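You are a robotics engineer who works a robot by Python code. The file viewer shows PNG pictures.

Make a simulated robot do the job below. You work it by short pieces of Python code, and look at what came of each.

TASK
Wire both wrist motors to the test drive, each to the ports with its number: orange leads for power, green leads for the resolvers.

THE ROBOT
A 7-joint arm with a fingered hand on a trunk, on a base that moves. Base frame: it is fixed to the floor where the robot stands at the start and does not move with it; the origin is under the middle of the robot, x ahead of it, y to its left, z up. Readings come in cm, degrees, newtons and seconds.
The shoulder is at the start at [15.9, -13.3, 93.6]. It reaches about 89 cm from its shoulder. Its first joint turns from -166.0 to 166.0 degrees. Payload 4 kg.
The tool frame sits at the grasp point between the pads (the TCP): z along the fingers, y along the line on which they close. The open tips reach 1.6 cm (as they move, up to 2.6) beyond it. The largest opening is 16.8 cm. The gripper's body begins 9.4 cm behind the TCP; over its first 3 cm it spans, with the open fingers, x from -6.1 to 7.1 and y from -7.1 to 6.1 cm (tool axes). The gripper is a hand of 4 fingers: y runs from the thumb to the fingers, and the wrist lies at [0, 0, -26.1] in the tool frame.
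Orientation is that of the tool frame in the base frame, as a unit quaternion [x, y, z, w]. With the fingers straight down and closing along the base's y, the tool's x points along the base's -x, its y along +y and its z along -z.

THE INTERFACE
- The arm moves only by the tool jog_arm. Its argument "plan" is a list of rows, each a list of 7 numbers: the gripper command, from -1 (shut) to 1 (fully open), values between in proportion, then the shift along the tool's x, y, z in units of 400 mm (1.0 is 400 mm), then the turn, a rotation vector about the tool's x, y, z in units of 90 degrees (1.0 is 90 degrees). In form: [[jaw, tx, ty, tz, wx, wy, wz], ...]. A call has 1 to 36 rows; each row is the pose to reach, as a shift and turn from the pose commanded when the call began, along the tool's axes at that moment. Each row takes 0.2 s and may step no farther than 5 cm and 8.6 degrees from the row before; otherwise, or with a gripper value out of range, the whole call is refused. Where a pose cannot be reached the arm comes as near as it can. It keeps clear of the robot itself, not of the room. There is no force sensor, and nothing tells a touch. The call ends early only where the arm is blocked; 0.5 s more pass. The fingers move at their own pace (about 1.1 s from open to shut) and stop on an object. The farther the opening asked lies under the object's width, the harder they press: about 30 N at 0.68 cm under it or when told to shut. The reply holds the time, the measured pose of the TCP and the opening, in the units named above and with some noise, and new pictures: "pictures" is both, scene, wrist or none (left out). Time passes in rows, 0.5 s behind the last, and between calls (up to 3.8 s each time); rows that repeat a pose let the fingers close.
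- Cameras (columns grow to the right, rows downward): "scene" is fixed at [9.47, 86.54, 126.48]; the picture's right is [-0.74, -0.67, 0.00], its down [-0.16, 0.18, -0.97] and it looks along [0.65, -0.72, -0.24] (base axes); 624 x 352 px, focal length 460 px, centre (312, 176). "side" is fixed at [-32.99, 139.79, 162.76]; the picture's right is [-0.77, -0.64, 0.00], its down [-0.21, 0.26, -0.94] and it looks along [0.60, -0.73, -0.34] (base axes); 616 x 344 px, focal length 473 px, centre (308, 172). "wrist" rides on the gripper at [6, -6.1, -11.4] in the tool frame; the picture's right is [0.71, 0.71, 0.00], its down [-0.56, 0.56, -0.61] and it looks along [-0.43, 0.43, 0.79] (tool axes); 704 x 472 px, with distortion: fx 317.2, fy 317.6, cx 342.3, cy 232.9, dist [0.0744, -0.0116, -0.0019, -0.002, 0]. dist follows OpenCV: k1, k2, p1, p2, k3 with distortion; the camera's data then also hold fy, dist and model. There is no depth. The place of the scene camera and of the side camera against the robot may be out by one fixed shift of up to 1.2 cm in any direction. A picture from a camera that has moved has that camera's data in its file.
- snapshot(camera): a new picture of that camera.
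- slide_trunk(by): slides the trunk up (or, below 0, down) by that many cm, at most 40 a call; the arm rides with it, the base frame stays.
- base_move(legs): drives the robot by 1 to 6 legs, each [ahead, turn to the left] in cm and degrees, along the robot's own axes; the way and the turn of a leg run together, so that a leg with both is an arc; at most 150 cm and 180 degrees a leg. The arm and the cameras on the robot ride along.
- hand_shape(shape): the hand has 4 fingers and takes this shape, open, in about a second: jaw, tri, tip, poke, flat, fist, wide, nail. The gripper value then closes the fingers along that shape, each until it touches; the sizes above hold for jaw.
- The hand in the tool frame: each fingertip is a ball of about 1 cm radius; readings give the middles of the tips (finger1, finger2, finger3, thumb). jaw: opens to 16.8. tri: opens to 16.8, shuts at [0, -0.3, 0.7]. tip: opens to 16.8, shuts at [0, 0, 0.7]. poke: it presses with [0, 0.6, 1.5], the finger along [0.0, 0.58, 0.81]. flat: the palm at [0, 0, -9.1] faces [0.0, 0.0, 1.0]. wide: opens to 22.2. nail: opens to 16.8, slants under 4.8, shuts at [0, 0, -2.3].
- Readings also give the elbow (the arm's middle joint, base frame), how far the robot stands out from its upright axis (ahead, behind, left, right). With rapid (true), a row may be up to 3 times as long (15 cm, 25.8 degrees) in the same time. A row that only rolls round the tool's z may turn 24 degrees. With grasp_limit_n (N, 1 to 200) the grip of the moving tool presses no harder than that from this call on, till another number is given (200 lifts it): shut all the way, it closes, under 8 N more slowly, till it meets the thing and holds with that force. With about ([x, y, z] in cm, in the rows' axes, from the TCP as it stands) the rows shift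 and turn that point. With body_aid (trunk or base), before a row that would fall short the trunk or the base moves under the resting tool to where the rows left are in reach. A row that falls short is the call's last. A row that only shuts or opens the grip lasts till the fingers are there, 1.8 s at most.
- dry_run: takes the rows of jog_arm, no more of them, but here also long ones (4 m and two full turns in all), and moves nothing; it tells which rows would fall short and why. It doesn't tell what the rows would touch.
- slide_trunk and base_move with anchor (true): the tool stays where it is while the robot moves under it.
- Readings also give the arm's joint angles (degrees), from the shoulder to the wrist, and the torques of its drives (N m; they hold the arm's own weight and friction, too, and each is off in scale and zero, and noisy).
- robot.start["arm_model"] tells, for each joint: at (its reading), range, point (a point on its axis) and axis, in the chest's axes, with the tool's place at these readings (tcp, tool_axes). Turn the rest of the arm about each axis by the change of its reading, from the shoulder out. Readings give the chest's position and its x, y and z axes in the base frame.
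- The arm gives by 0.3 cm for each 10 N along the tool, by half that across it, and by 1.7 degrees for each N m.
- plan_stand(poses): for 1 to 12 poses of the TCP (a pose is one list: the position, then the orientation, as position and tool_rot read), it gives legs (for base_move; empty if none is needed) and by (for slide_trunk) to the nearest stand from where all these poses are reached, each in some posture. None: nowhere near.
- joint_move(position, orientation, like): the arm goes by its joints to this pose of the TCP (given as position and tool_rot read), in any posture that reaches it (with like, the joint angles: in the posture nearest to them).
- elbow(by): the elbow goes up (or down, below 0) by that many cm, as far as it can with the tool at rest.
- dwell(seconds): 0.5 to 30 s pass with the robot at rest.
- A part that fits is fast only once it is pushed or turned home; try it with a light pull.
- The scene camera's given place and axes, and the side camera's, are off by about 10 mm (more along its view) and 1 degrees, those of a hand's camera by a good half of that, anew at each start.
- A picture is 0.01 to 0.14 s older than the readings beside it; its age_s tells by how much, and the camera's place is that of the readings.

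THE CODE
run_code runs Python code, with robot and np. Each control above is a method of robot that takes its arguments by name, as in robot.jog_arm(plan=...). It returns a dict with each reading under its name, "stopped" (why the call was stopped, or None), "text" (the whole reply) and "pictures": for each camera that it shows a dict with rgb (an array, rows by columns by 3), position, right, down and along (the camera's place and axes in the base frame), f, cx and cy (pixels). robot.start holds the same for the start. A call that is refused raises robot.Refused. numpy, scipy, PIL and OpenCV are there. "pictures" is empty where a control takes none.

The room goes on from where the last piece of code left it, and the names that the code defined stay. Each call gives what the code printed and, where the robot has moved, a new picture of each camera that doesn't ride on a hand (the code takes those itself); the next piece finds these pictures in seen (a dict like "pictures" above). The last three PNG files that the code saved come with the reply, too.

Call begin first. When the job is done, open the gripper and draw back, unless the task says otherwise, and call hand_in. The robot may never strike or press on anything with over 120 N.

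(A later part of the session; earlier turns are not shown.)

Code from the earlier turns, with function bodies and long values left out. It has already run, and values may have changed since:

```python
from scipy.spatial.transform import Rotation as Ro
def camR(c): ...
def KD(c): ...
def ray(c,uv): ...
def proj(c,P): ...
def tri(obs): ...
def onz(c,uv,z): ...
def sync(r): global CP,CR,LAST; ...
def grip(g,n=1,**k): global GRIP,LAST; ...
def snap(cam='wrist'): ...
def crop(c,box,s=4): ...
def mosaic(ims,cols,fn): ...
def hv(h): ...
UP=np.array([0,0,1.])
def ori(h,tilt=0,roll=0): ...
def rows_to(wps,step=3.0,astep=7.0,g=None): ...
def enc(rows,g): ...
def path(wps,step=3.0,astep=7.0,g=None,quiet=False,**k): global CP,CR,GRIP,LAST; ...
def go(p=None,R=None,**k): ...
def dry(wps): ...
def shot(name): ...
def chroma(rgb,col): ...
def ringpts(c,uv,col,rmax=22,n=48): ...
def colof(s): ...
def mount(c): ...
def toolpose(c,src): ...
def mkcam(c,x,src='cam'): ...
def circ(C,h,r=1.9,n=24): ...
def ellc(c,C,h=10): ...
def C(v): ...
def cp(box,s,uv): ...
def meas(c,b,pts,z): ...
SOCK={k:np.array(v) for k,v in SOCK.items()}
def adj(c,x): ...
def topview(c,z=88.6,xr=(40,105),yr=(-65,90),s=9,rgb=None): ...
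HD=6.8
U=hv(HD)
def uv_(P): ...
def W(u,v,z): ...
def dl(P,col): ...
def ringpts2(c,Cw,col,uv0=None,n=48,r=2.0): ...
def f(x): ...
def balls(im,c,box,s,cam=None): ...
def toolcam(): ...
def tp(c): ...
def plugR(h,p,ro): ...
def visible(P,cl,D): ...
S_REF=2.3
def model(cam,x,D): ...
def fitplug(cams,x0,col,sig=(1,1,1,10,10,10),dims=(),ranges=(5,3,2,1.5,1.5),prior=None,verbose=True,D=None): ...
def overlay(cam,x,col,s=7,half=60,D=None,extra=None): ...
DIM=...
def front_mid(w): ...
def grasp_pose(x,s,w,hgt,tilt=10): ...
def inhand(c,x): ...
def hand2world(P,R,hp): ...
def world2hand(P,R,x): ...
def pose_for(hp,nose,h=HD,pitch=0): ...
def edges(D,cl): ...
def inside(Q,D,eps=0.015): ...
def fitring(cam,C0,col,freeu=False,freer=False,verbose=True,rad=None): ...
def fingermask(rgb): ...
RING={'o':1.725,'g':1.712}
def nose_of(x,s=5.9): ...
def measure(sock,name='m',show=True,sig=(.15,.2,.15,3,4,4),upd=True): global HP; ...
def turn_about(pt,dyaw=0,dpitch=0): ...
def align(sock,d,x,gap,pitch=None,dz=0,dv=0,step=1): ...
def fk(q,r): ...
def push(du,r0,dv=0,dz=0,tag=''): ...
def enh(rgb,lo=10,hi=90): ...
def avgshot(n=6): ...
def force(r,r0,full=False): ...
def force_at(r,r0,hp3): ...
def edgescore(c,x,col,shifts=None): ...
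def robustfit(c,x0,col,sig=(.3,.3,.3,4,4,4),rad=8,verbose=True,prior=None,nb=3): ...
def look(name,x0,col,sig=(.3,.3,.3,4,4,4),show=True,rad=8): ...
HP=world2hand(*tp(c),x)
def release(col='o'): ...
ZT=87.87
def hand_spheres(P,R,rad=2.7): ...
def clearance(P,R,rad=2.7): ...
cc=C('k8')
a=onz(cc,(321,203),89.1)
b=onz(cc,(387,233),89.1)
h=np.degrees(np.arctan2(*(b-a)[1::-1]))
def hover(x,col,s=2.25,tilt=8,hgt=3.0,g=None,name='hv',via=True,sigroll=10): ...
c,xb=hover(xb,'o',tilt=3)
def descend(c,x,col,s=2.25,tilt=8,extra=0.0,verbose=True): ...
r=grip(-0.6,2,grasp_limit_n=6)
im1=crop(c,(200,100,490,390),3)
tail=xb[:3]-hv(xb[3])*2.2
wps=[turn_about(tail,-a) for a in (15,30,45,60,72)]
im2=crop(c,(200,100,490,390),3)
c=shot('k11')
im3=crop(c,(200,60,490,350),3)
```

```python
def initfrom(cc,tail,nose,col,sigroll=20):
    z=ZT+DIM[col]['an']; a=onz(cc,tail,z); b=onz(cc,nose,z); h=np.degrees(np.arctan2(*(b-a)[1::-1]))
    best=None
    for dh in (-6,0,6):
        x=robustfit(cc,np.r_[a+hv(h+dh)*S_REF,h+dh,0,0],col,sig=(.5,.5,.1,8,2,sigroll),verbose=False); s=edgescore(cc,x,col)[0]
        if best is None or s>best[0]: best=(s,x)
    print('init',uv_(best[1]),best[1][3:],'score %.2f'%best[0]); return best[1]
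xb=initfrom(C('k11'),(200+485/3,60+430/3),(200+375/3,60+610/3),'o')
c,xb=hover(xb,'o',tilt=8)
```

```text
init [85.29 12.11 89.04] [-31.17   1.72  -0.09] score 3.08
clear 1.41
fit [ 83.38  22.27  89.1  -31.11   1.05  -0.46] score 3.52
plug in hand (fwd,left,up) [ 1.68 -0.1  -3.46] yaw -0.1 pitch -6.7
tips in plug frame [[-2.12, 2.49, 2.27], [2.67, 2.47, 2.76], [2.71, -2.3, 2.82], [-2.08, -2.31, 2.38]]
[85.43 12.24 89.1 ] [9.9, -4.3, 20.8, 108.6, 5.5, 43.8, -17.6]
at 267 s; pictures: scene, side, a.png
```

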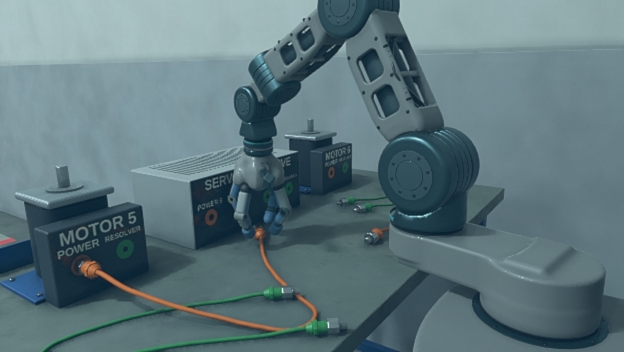

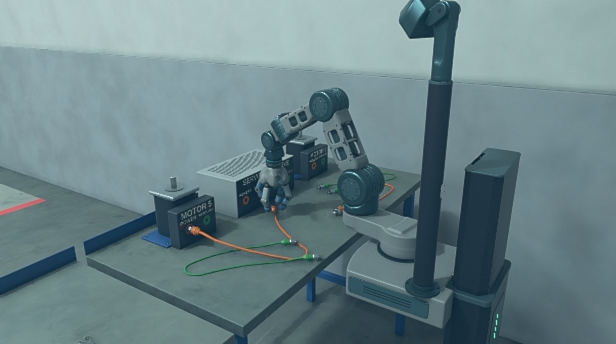

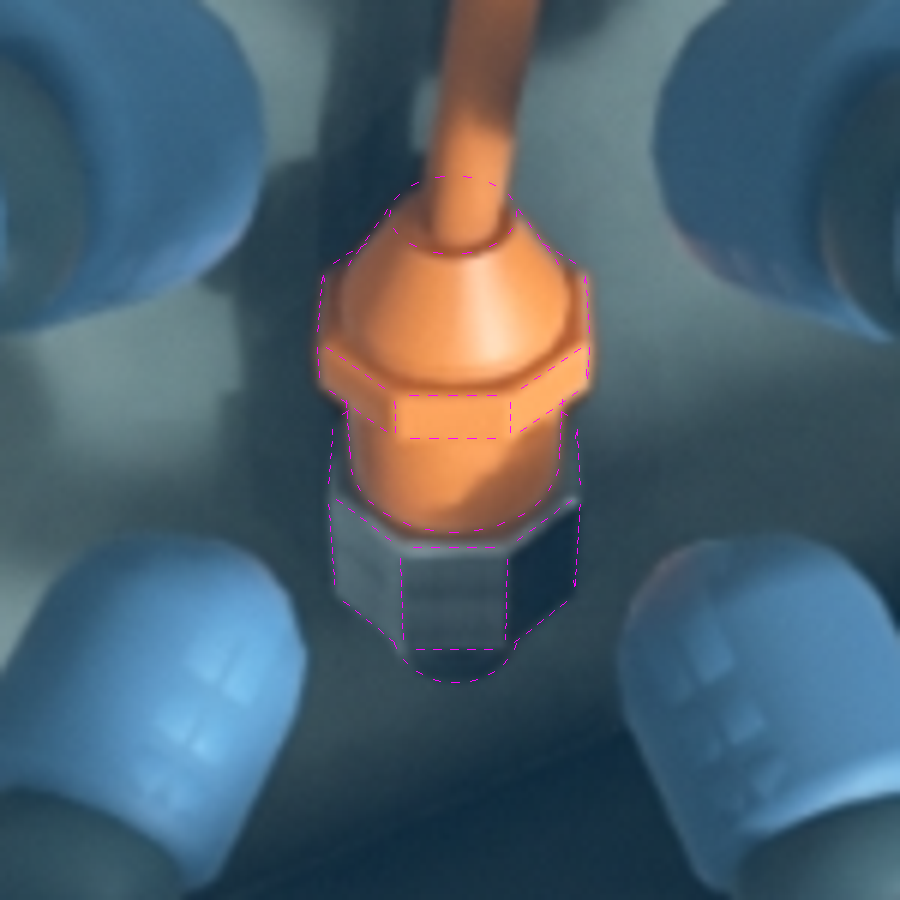

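```python
def grasp(c,x,col,tilt=8,lift=4.5,extra=0.0,s=2.25):
    global HP
    descend(c,x,col,tilt=tilt,extra=extra,s=s)
    c1,x1=look('pre',x,col,sig=(.3,.3,.1,4,2,4),show=False)
    grip({'o':-0.58,'g':-0.63}[col],1,grasp_limit_n=8)
    go(CP-UP*0.07,quiet=True)
    r=grip(-1,3,grasp_limit_n=12); r=grip(-1,2,grasp_limit_n=25); print(r['finger_gap'],r['fingertips'])
    hp0=world2hand(*tp(c1),x1)
    path([(CP+UP*1.5,CR),(CP+UP*lift,CR)],step=.8,quiet=True)
    c2=shot('held'); P,R=tp(c2)
    x2=robustfit(C(c2),hand2world(P,R,hp0),col,sig=(.2,.2,.2,4,6,6)); inhand(c2,x2); HP=world2hand(P,R,x2); print('before',hp0,'after',HP)
    mosaic([c1['im'],overlay(C(c2),x2,col,s=6,half=75)],2,'a.png')
    return c2,x2
c,x=grasp(c,xb,'o')
```

```text
F [-0.08  0.07  0.26] tips z [89.34 89.93 90.   89.48]
fit [ 83.25  22.18  89.22 -30.87   0.78   0.05] score 3.24
plug in hand (fwd,left,up) [ 1.97 -0.03 -1.43] yaw 0.0 pitch -7.0
tips in plug frame [[-2.17, 2.45, 0.17], [2.62, 2.42, 0.7], [2.65, -2.35, 0.79], [-2.14, -2.35, 0.33]]
1.55 [[1.31, 0.03, 0.7], [0.0, 2.32, 0.59], [-2.36, 0.08, 0.56], [0.0, -1.24, 0.7]]
fit [ 83.42  22.19  93.65 -30.82   6.03  -0.52] score 2.21
plug in hand (fwd,left,up) [ 2.04 -0.02 -1.35] yaw 0.2 pitch -1.8
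tips in plug frame [[-0.75, 1.09, 0.54], [1.88, 1.66, 0.77], [1.85, -1.6, 0.85], [-0.68, -0.89, 0.7]]
before [ 1.97 -0.03 -1.43  0.04 -7.03 -0.03] after [ 2.04 -0.02 -1.35  0.16 -1.81 -0.56]
at 275 s; pictures: scene, side, a.png
```

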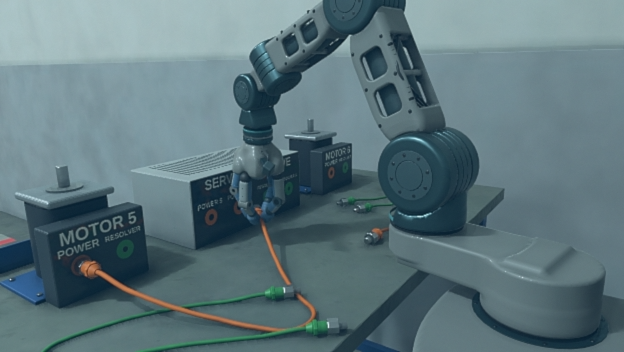

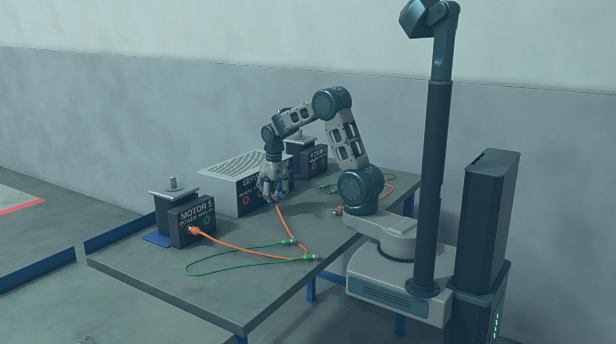

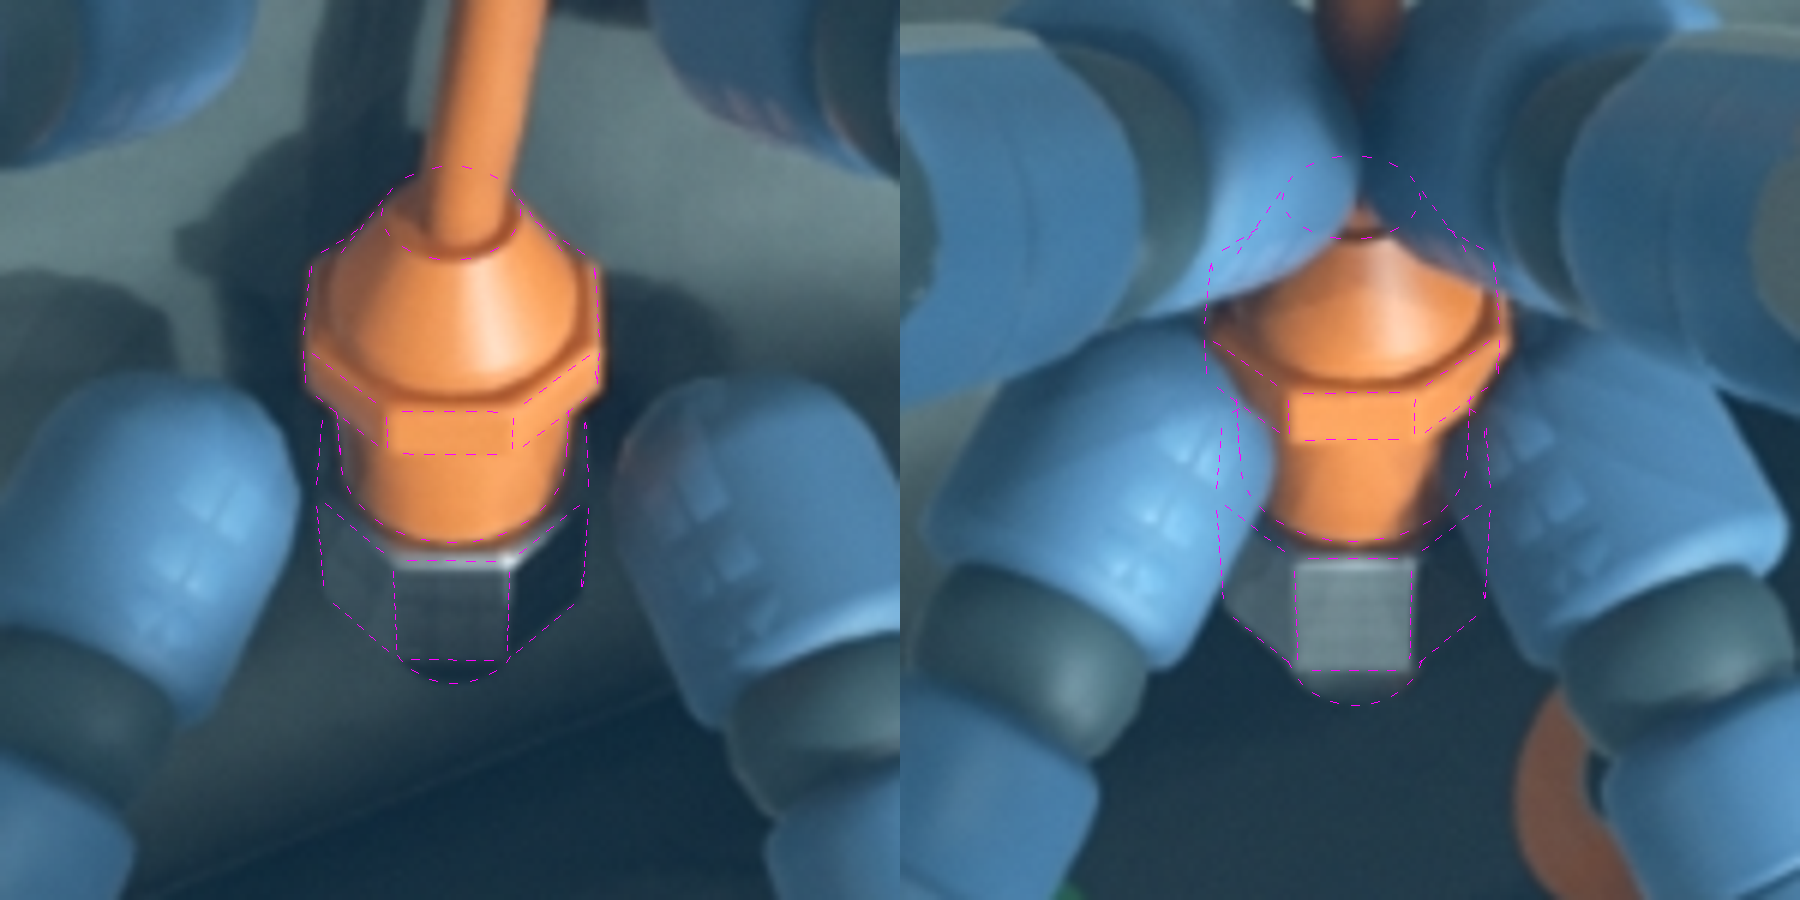

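```python
def tipsz(r): return (np.array(r['position'])+Ro.from_quat(r['tool_rot']).apply(r['fingertips']))[:,2]
def descend(c,x,col,s=2.25,tilt=8,extra=0.0,verbose=True):
    "lower until the lowest tips just touch the table"
    w={'o':1.98,'g':1.75}[col]; off=tp(c)[0]-CP
    p,R=grasp_pose(x,s,w,0,tilt); tips=np.array(LAST['fingertips']); zmin=(p+R.apply(tips))[:,2].min()
    p=p+UP*(89.12-zmin)
    go(p-off+UP*0.9,R,step=1,quiet=True); r0=go(p-off+UP*0.45,R,step=.5,quiet=True)
    for i in range(8):
        r=go(CP-UP*0.12,quiet=True); F=force(r,r0)
        if verbose: print('F',F,'tips z',tipsz(r))
        if F[2]<-1.3 or tipsz(r).min()<88.85: break
    if extra: r=go(CP+UP*extra,quiet=True)
    return r
go(CP-UP*4.3,step=.7)
grip(-0.42,2); go(CP+UP*2,step=1)
c,xb=look('k12',xb,'o',sig=(.4,.4,.1,5,2,10),rad=12)
c,x=grasp(c,xb,'o',tilt=9)
```

```text
at [81.55 23.09 90.41] err [ 0.13 -0.03 -0.02] [0.27 0.26 0.13] gap 1.57 q [9.9, -4.2, 23.1, 109.7, 5.2, 40.4, -17.4]
at [81.47 23.12 92.44] err [0.05 0.   0.01] [0.29 0.09 0.14] gap 5.06 q [9.9, -4.2, 20.6, 108.8, 5.5, 43.8, -17.7]
fit [ 83.28  22.43  89.12 -32.61   1.34  -0.6 ] score 3.51
plug in hand (fwd,left,up) [ 1.45  0.15 -3.54] yaw -1.6 pitch -6.4
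tips in plug frame [[-1.89, 2.09, 2.55], [2.93, 2.25, 3.01], [2.99, -2.55, 3.08], [-1.77, -2.66, 2.47]]
F [ 0.31 -0.05 -0.56] tips z [89.6  90.13 90.37 89.56]
F [ 0.24 -0.   -0.38] tips z [89.37 89.9  90.15 89.34]
F [ 0.12  0.06 -0.21] tips z [89.33 89.86 90.11 89.3 ]
F [-0.42  0.21 -1.18] tips z [89.33 90.04 90.1  89.29]
F [ 0.72 -0.03 -3.58] tips z [89.24 90.04 90.09 89.15]
fit [ 83.19  22.49  89.23 -32.4    1.08  -0.63] score 3.16
plug in hand (fwd,left,up) [ 1.89  0.06 -1.32] yaw 0.2 pitch -7.6
tips in plug frame [[-2.1, 2.32, 0.11], [2.71, 2.33, 0.67], [2.71, -2.45, 0.83], [-1.89, -2.34, 0.01]]
1.72 [[1.39, 0.06, 0.71], [0.02, 2.36, 0.5], [-2.47, -0.08, 0.64], [-0.03, -1.36, 0.58]]
fit [ 83.35  22.46  93.34 -31.32   4.76  -0.01] score 2.22
plug in hand (fwd,left,up) [ 2.04 -0.04 -1.22] yaw 1.3 pitch -4.0
tips in plug frame [[-0.62, 1.09, 0.37], [1.9, 1.73, 0.69], [1.87, -1.76, 0.56], [-0.74, -0.88, 0.43]]
before [ 1.89  0.06 -1.32  0.18 -7.55 -0.59] after [ 2.04 -0.04 -1.22  1.29 -3.99  0.25]
at 289 s; pictures: scene, side, a.png
```

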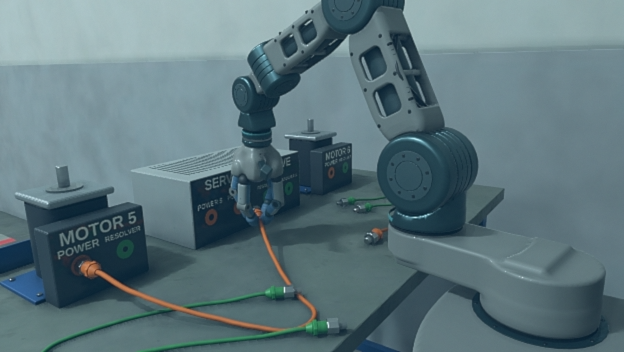

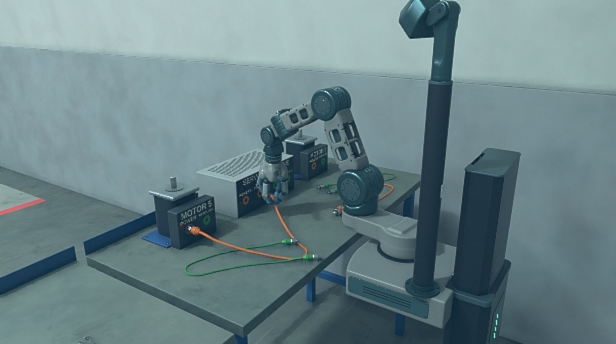

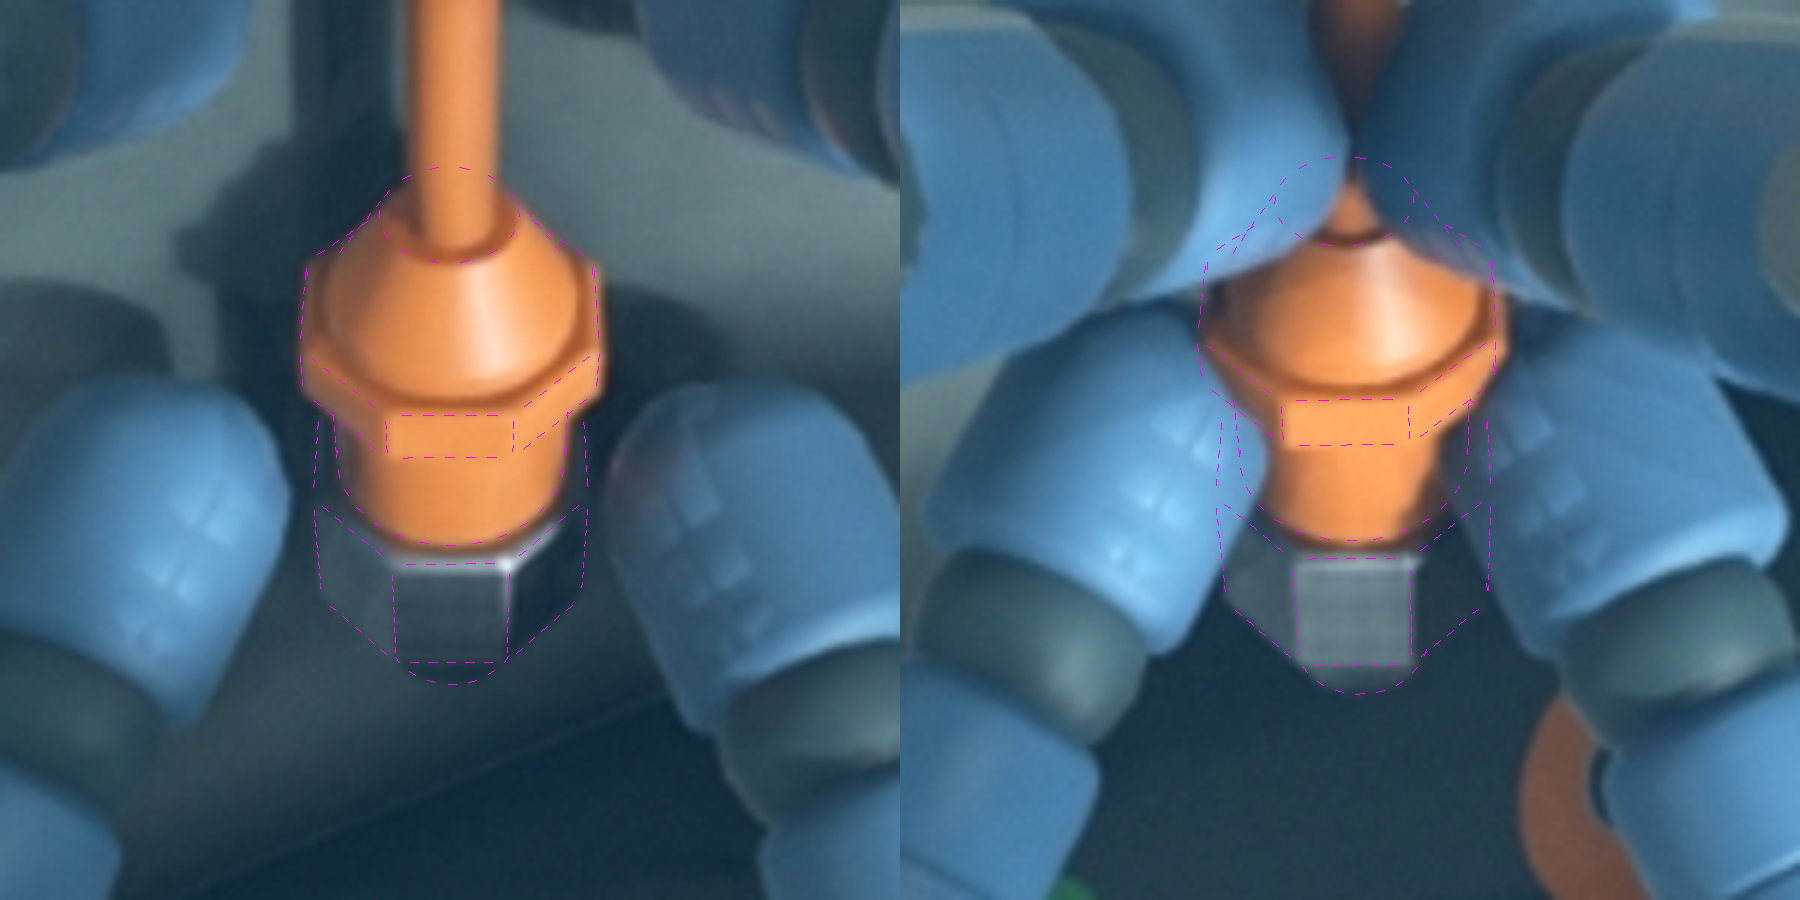

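```python
def measure(sock,name='m',show=True,sig=(.12,.2,.12,3,4,4),upd=True,ring=True):
    global HP,RINGC
    col=colof(sock); c=shot(name); P,R=tp(c); cc=C(c)
    x=robustfit(cc,hand2world(P,R,HP),col,sig=sig,rad=4,verbose=False,nb=2)
    hp=world2hand(P,R,x)
    if upd: HP=hp
    Cc=SOCK[sock]
    if ring:
        try: Cc=fitring(cc,SOCK[sock],col,verbose=True)
        except Exception as e: print('no ring')
    d=uv_(nose_of(x)-Cc); c['x']=x;c['ring']=Cc
    print('nose-ring u,v,z',d,'yaw %.1f pitch %.1f'%(x[3]-HD,x[4]),'| hp',hp,'tool-cmd',uv_(P-CP))
    cc['rgb']=(255*(cc['rgb']/255.)**0.7).astype(np.uint8)
    im=overlay(cc,x,col,s=6,half=75,extra=[circ(Cc,HD,RING[col],49)])
    if show: im.save('a.png')
    c['im']=im
    return d,x,c
p,R=pose_for(HP,SOCK['p5']-U*2.3,pitch=2); print(uv_(p),uv_(CP),clearance(p,R))
path([(p,R)],step=.8,astep=4)
d,x,c=measure('p5'); im1=c['im']
align('p5',d,x,1.2,pitch=2); d,x,c=measure('p5')
mosaic([im1,c['im']],2,'a.png')
```

```text
[83.87 19.71 94.71] [83.56 13.6  94.36] 2.99
at [80.99 29.58 94.74] err [0.05 0.08 0.03] [ 0.04 -0.11  0.15] gap 1.66 q [10.6, -10.7, 18.3, 106.8, 0.1, 49.0, -44.7]
ring dv,dz,du,dr [ 0.03  0.14  0.   -0.  ] n 60 rms 0.010
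nose-ring u,v,z [-2.07  0.16 -0.09] yaw 1.1 pitch 2.0 | hp [ 2.08 -0.04 -1.21  2.18 -3.92  0.16] tool-cmd [0.19 0.12 0.05]
ring dv,dz,du,dr [ 0.14  0.08 -0.    0.  ] n 25 rms 0.004
nose-ring u,v,z [-1.21  0.01  0.05] yaw 0.2 pitch 1.9 | hp [ 2.05 -0.05 -1.19  2.53 -4.1   0.48] tool-cmd [0.22 0.23 0.03]
at 292 s; pictures: scene, side, a.png
```

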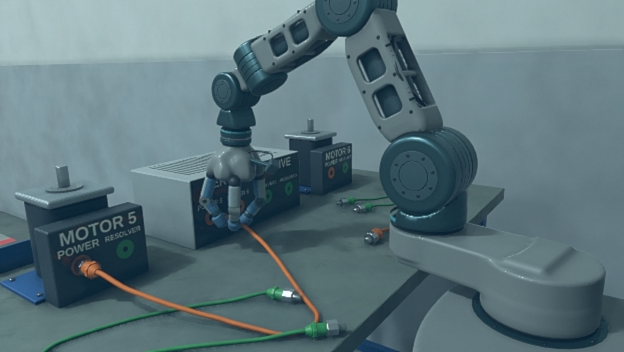

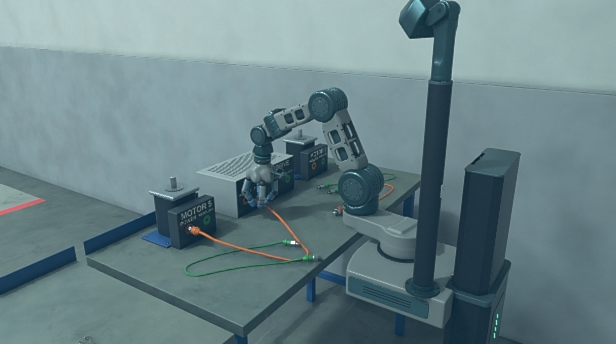

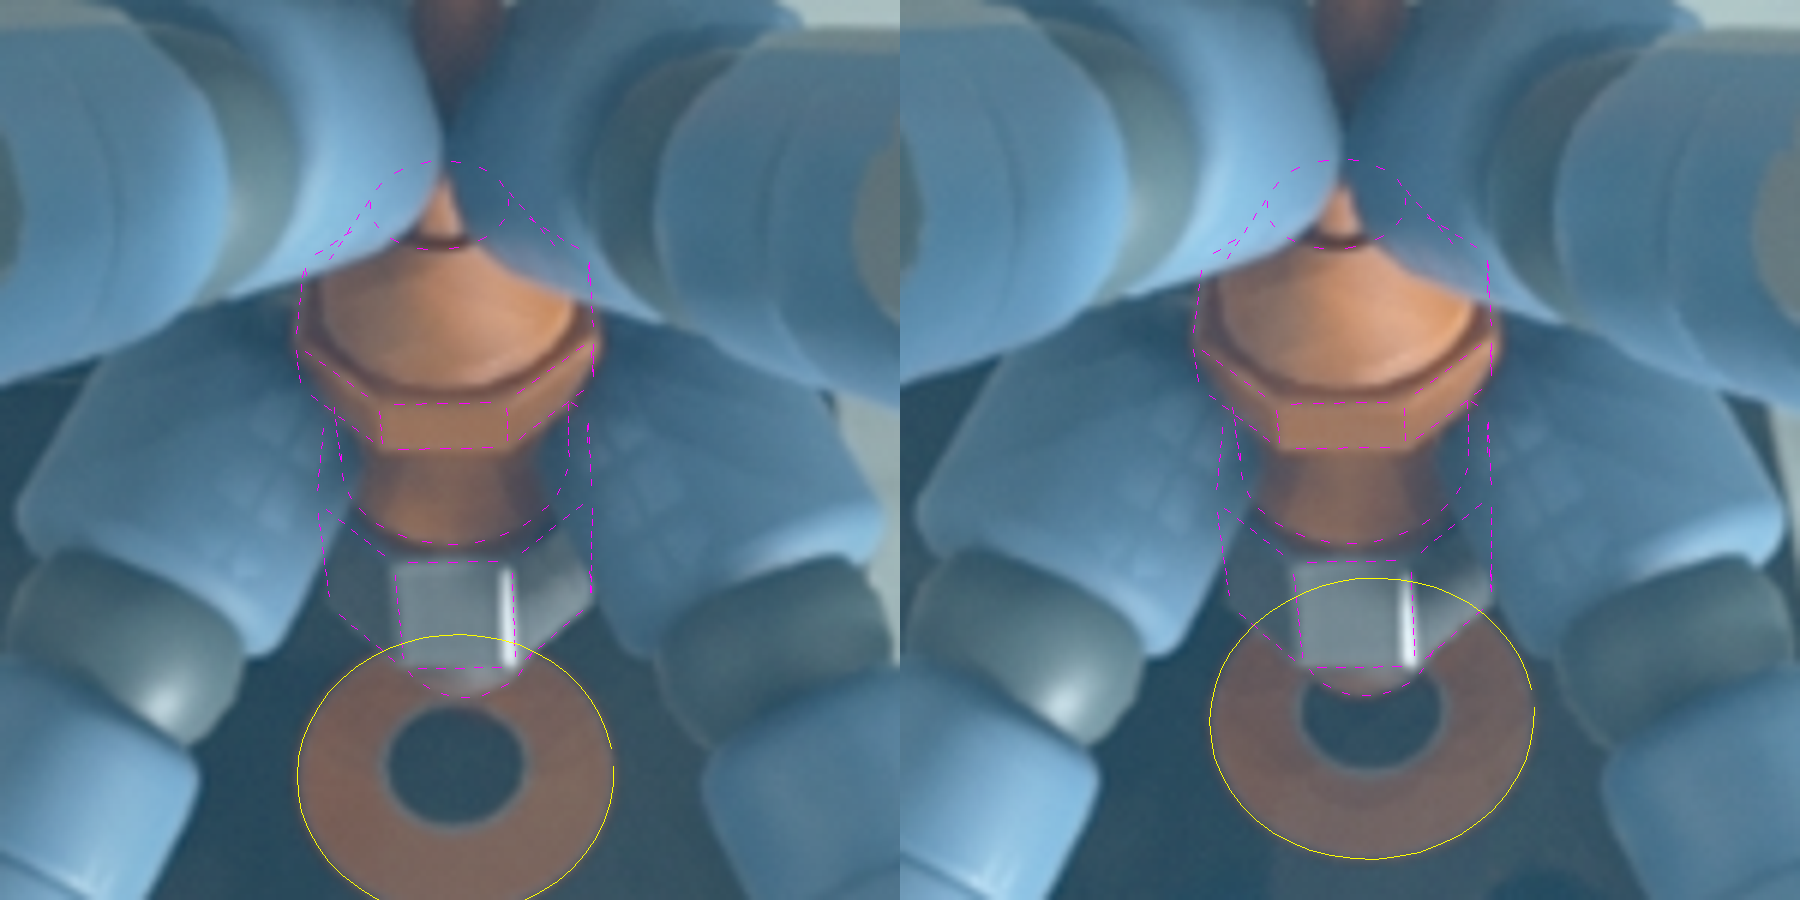

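```python
def stage1(sock,d,Fmax=12,dv=0,dz=0.1):
    global R00,U00
    r=go(CP+W(-0.45-d[0],dv-d[1],dz-d[2]),quiet=True,step=.5)
    R00=push(0.15,r); U00=uv_(np.array(R00['position']))[0]+0.3
    for i in range(12):
        r=push(0.17,R00); F=force(r,R00); dep=uv_(np.array(r['position']))[0]-U00
        print('      depth %.2f'%dep)
        if F[0]>Fmax: break
    return r
r=stage1('p5',d)
d,x,c=measure('p5',ring=False,upd=False)
```

```text
cmd u 85.65 lag [ 0.16 -0.08 -0.02] F [ 0.64  0.2  -0.36] tips [1.1  2.36 2.47 1.37]
 cmd u 85.82 lag [0.04 0.02 0.1 ] F [-0.4   0.05  0.03] tips [1.1  2.36 2.47 1.37]
      depth -0.25
 cmd u 85.99 lag [-0.02  0.   -0.05] F [ 0.1  -0.   -0.33] tips [1.1  2.36 2.47 1.53]
      depth -0.14
 cmd u 86.16 lag [0.06 0.03 0.02] F [-1.21  0.05  1.37] tips [1.1  2.36 2.47 1.53]
      depth 0.11
 cmd u 86.33 lag [-0.03  0.01 -0.15] F [-0.62  0.1   0.62] tips [1.1  2.36 2.47 1.53]
      depth 0.18
 cmd u 86.50 lag [ 0.1   0.01 -0.14] F [2.12 0.14 0.36] tips [1.1  2.36 2.47 1.53]
      depth 0.49
 cmd u 86.67 lag [-0.04  0.06 -0.08] F [ 4.55 -0.08 -0.27] tips [1.1  2.36 2.47 1.53]
      depth 0.52
 cmd u 86.84 lag [-0.25  0.06  0.03] F [ 7.06  0.24 -1.01] tips [1.1  2.21 2.47 1.53]
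      depth 0.47
 cmd u 87.01 lag [-0.1  -0.04 -0.1 ] F [ 5.36 -0.22 -0.64] tips [1.1  2.21 2.47 1.53]
      depth 0.79
 cmd u 87.18 lag [-0.23 -0.03 -0.1 ] F [11.29 -0.24 -2.51] tips [1.1  2.21 2.47 1.53]
      depth 0.83
 cmd u 87.35 lag [-0.41 -0.02 -0.07] F [11.23 -0.42 -1.12] tips [1.1  2.21 2.47 1.53]
      depth 0.82
 cmd u 87.52 lag [-0.56 -0.03 -0.08] F [18.3  -0.19 -4.64] tips [1.1  2.21 2.47 1.53]
      depth 0.84
nose-ring u,v,z [ 0.85  0.08 -0.03] yaw 0.8 pitch 1.8 | hp [ 2.01 -0.1  -1.2   2.81 -4.4   1.28] tool-cmd [-0.48  0.17 -0.18]
at 300 s; pictures: scene, side, a.png
```

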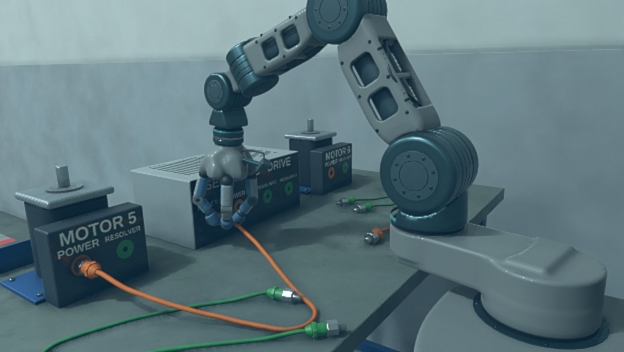

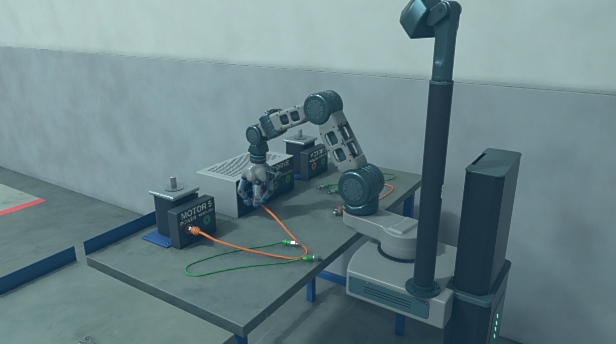

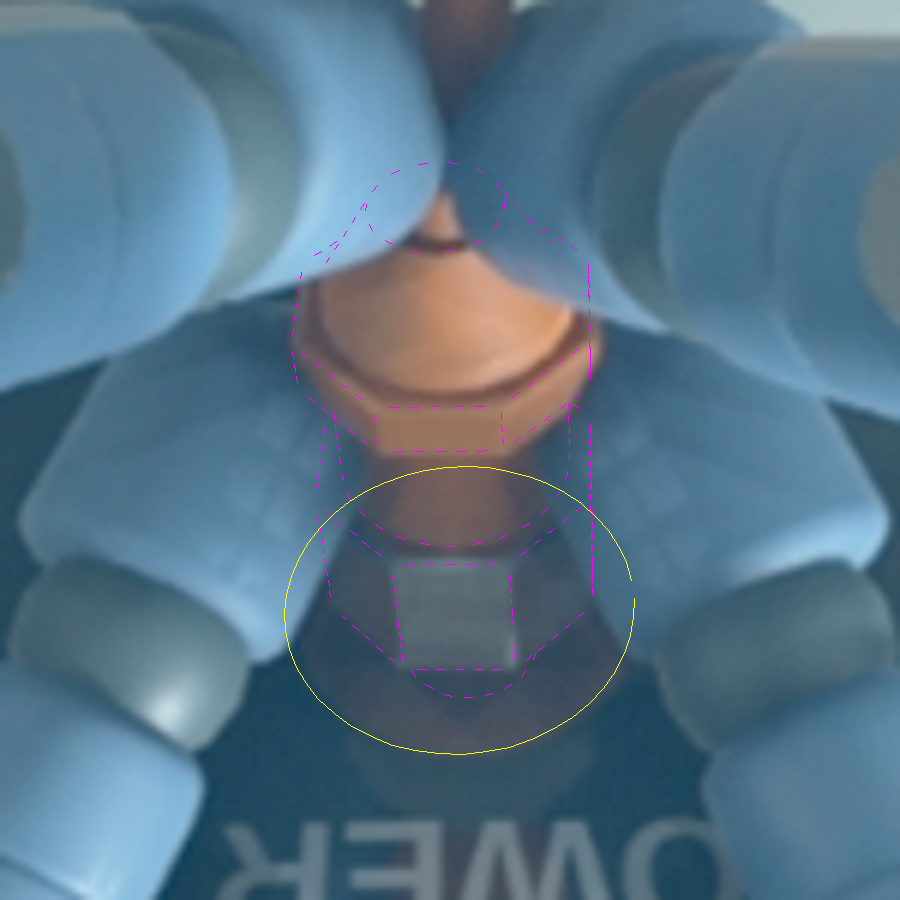

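```python
def unload():
    lag=uv_(np.array(LAST['position'])-CP)[0]; return push(lag-0.02,R00)
def regrasp(sock,x,tilt=22):
    col=colof(sock); w={'o':1.95,'g':1.72}[col]; g1={'o':-0.55,'g':-0.6}[col]
    unload()
    grip(g1,2); go(CP+W(-0.3,0,0.1),g=g1+0.12,quiet=True); grip(g1+0.16,1)
    c,x=look('rel',x,col,show=False); print('after release',uv_(nose_of(x)-SOCK[sock])); im1=c['im']
    off=tp(c)[0]-CP
    xg=x.copy(); xg[3]=HD
    p,R=grasp_pose(xg,2.25,w,0.15,tilt=tilt); print('clear',clearance(p,R,3.4),clearance(p+U*0.6,R,2.7))
    path([(CP+W(-0.7,0,0.7),CR),(p-off+W(-0.8,0,0.7),R)],step=.8,astep=4,quiet=True)
    c,x=look('rg',x,col,show=False); off=tp(c)[0]-CP; print(uv_(nose_of(x)-SOCK[sock]))
    xg=x.copy(); xg[3]=HD
    p,R=grasp_pose(xg,2.25,w,0.15,tilt=tilt)
    go(p-off,R,step=.6,quiet=True)
    c,x=look('rg2',x,col,show=False); print(uv_(nose_of(x)-SOCK[sock]))
    mosaic([im1,c['im']],2,'a.png')
    return c,x
c,x=regrasp('p5',x)
```

```text
cmd u 86.94 lag [ 0.02 -0.03 -0.08] F [ 0.63 -0.01  2.21] tips [1.1  2.21 2.47 1.53]
fit [85.82 30.18 93.74  6.95  4.11  2.13] score 3.08
plug in hand (fwd,left,up) [ 2.16  0.   -1.33] yaw 2.0 pitch -2.2
tips in plug frame [[-2.24, 2.65, 0.36], [2.82, 2.53, 0.65], [2.51, -2.47, 0.73], [-2.51, -2.24, 0.54]]
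after release [0.46 0.19 0.16]
clear 1.31 0.94
fit [85.74 30.09 93.81  6.74  3.79  0.46] score 3.03
plug in hand (fwd,left,up) [ 2.08 -0.1  -1.68] yaw 0.1 pitch -18.1
tips in plug frame [[-2.31, 2.58, -0.48], [2.38, 2.53, 1.06], [2.37, -2.38, 1.07], [-2.41, -2.32, -0.48]]
[0.38 0.1  0.21]
fit [85.77 30.07 93.83  6.89  3.76  0.75] score 3.08
plug in hand (fwd,left,up) [ 2.01  0.07 -0.89] yaw 0.3 pitch -18.2
tips in plug frame [[-1.98, 2.41, -1.23], [2.7, 2.35, 0.32], [2.67, -2.56, 0.35], [-2.11, -2.49, -1.2]]
[0.4  0.09 0.22]
at 307 s; pictures: scene, side, a.png
```

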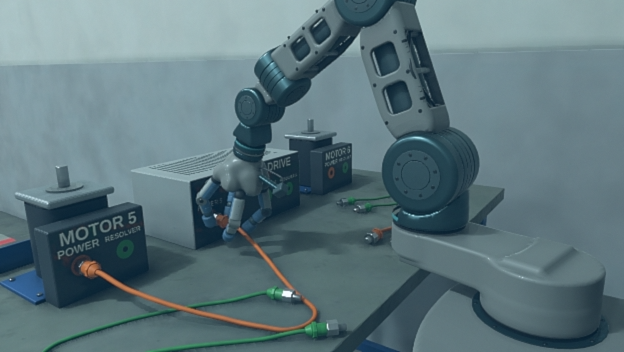

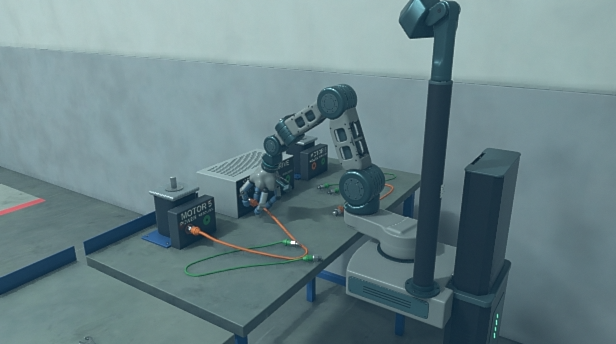

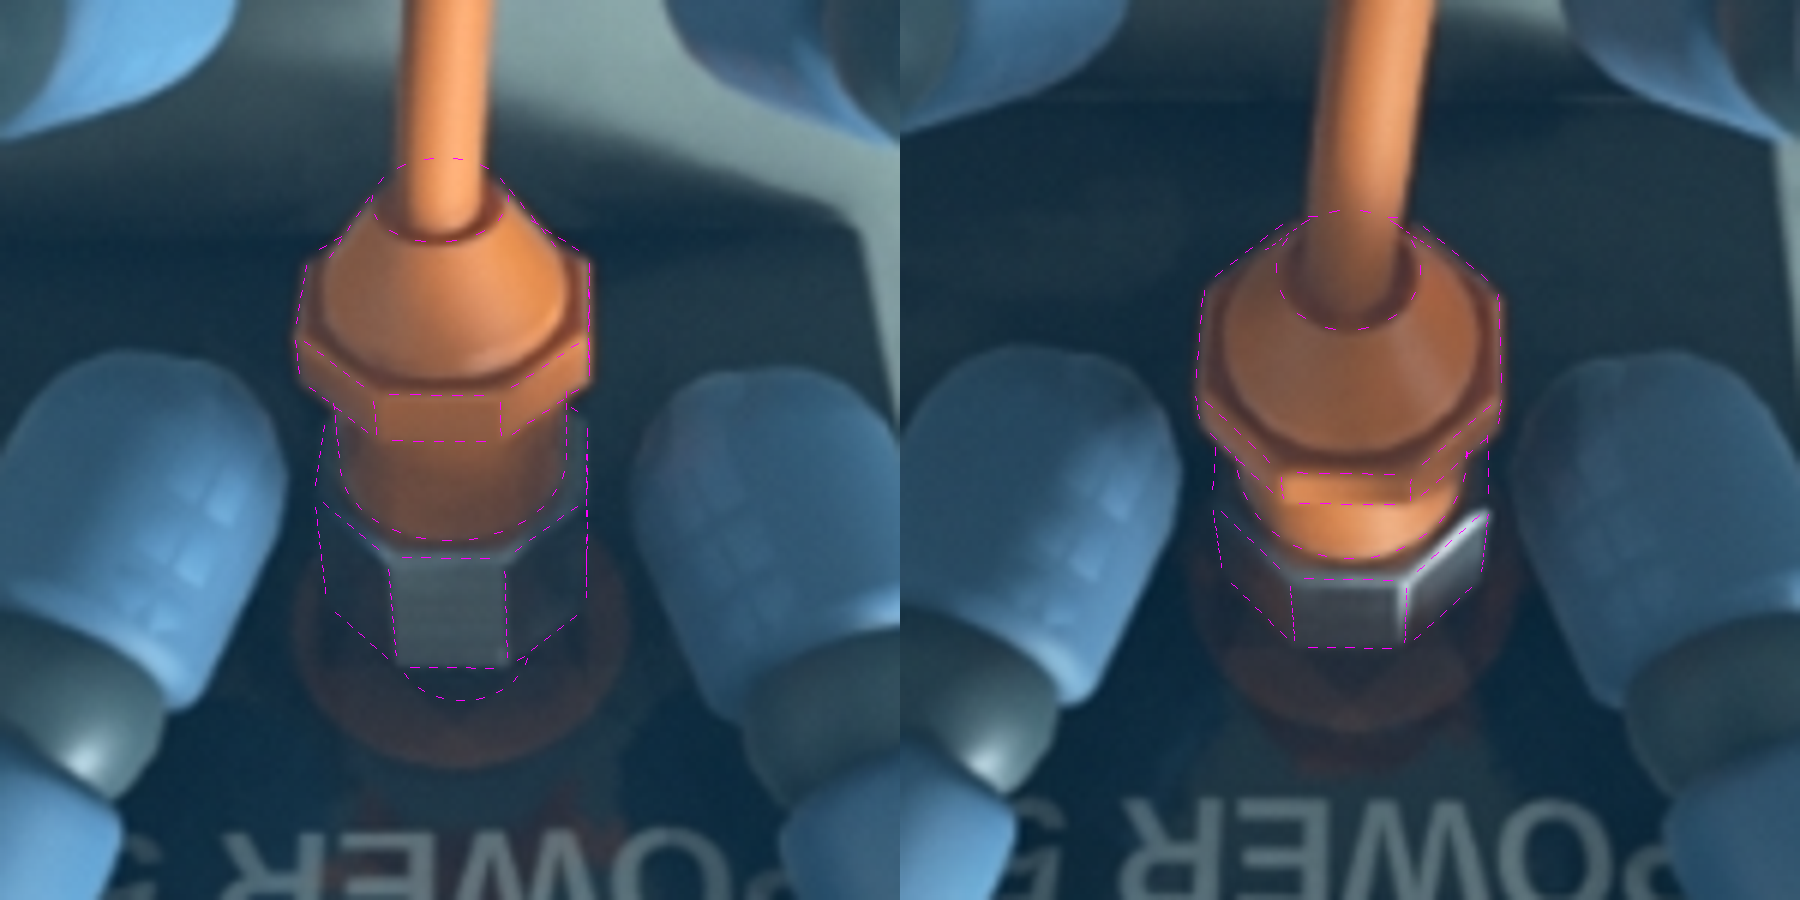

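```python
def stage2(sock,Fmax=31,fwd=0.15,dv=0,lim=35,up=0.12):
    global R00
    col=colof(sock)
    R00=go(CP+W(fwd,dv,0),quiet=True)
    r=grip({'o':-0.75,'g':-0.8}[col],3,grasp_limit_n=lim); print(r['finger_gap'],r['fingertips'],force(r,R00))
    u0=uv_(np.array(R00['position']))[0]
    r=push(0.2,R00,dz=up)
    for i in range(14):
        r=push(0.2,R00); F=force(r,R00); print('      moved %.2f'%(uv_(np.array(r['position']))[0]-u0))
        if F[0]>Fmax: break
    return r
def pulltest():
    r=unload(); u0=uv_(np.array(r['position']))[0]
    r=push(-0.2,R00); r=push(-0.15,R00); print('pull moved %.2f'%(uv_(np.array(r['position']))[0]-u0)); r=push(0.35,R00)
r=stage2('p5',dv=0.05)
```

```text
3.12 [[1.35, -0.03, 0.05], [0.0, 2.3, 0.56], [-2.41, 0.08, 0.54], [0.04, -1.38, 0.15]] [-5.28  0.49  1.05]
 cmd u 86.81 lag [-0.04 -0.01 -0.13] F [-0.72  0.53  0.4 ] tips [1.35 2.3  2.41 1.38]
 cmd u 87.01 lag [-0.2  -0.   -0.14] F [ 6.04  0.54 -1.6 ] tips [1.35 2.3  2.41 1.38]
      moved 0.19
 cmd u 87.21 lag [-0.36  0.12 -0.13] F [ 7.82  0.4  -1.9 ] tips [1.35 2.3  2.41 1.38]
      moved 0.23
 cmd u 87.41 lag [-0.43 -0.02 -0.05] F [12.63  0.33 -3.52] tips [1.35 2.3  2.41 1.38]
      moved 0.36
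 cmd u 87.61 lag [-0.58 -0.02 -0.01] F [15.75  0.43 -4.11] tips [1.35 2.3  2.41 1.38]
      moved 0.41
 cmd u 87.81 lag [-0.64  0.    0.12] F [20.52  0.3  -5.63] tips [1.35 2.3  2.41 1.38]
      moved 0.55
 cmd u 88.01 lag [-0.47 -0.03 -0.08] F [16.94  0.12 -4.93] tips [1.35 2.3  2.41 1.38]
      moved 0.92
 cmd u 88.21 lag [-0.63 -0.03 -0.08] F [21.43  0.26 -6.12] tips [1.35 2.3  2.41 1.38]
      moved 0.96
 cmd u 88.41 lag [-0.84  0.05 -0.15] F [26.6   0.04 -7.71] tips [1.35 2.3  2.41 1.38]
      moved 0.95
 cmd u 88.61 lag [-1.03  0.04 -0.14] F [31.28 -0.32 -9.15] tips [1.35 2.3  2.41 1.38]
      moved 0.96
at 313 s; pictures: scene, side
```

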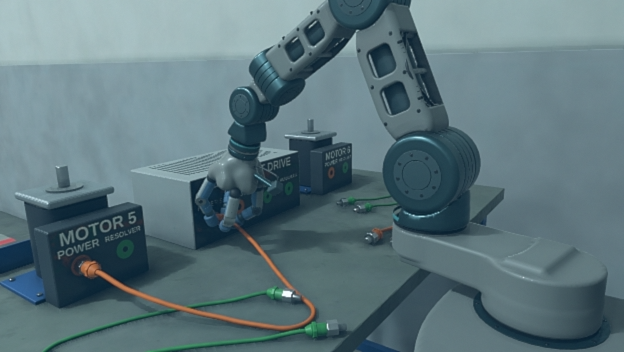

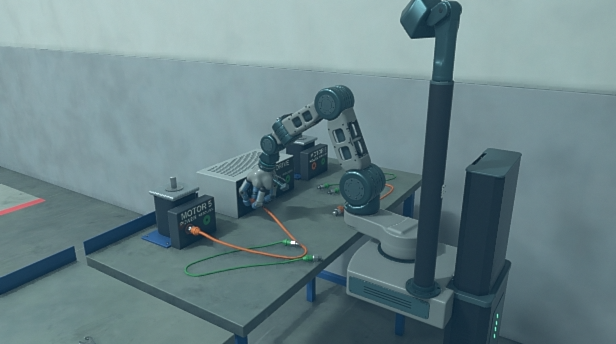

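```python
def sidecheck(sock,roll=90):
    col=colof(sock); s=uv_(SOCK[sock]); grip(0.25)
    go(W(83.3,s[1]+(-0.5 if roll>0 else 0.5),101),ori(HD,15,roll),step=1.8,quiet=True)
    xh=np.r_[SOCK[sock]-U*(4.55-S_REF),HD,0,0]
    c,x=look('side_'+sock,xh,col,show=False); print('SEAT',sock,uv_(nose_of(x)-SOCK[sock]),x[3:])
    cc=C(c); cc['rgb']=enh(cc['rgb'],10,180)
    overlay(cc,x,col,s=7,half=60,extra=[circ(SOCK[sock],HD,RING[col],49)]).save('a.png')
pulltest(); release('o'); sidecheck('p5')
go(W(76,28,108),ori(HD,5,45),step=2,quiet=True)
r=robot.hand_shape(shape='wide'); GRIP=1.0
go(W(66,42,116),ori(HD,-20),step=2); c2=shot('l1')
topview(C(c2),z=88.6,xr=(38,92),yr=(15,85),s=16).save('b.png')
```

```text
cmd u 87.55 lag [-0.02  0.05 -0.12] F [ 3.29 -0.26 -0.19] tips [1.35 2.3  2.41 1.38]
 cmd u 87.35 lag [ 0.17  0.05 -0.12] F [-3.94  0.28  1.44] tips [1.35 2.3  2.41 1.38]
 cmd u 87.20 lag [ 0.31  0.05 -0.12] F [-6.94  0.03  2.53] tips [1.35 2.3  2.41 1.38]
pull moved -0.02
 cmd u 87.55 lag [-0.03  0.05 -0.11] F [-1.21  0.26  0.85] tips [1.35 2.3  2.41 1.38]
fit [86.66 30.08 93.95  7.75  1.58  1.92] score 2.70
plug in hand (fwd,left,up) [-0.5   4.22 -8.4 ] yaw 90.9 pitch -13.1
tips in plug frame [[0.79, 4.14, 7.41], [0.64, -4.68, 7.73], [-7.91, -4.53, 5.71], [-7.75, 4.17, 5.39]]
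SEAT p5 [1.29 0.04 0.21] [7.75 1.58 1.92]
at [ 60.69  49.55 116.07] err [0.13 0.03 0.07] [-0.04 -0.01 -0.1 ] gap 22.16 q [19.2, -63.3, 21.1, 61.9, 33.0, 115.6, -33.7]
at 332 s; pictures: scene, side, a.png, b.png
```

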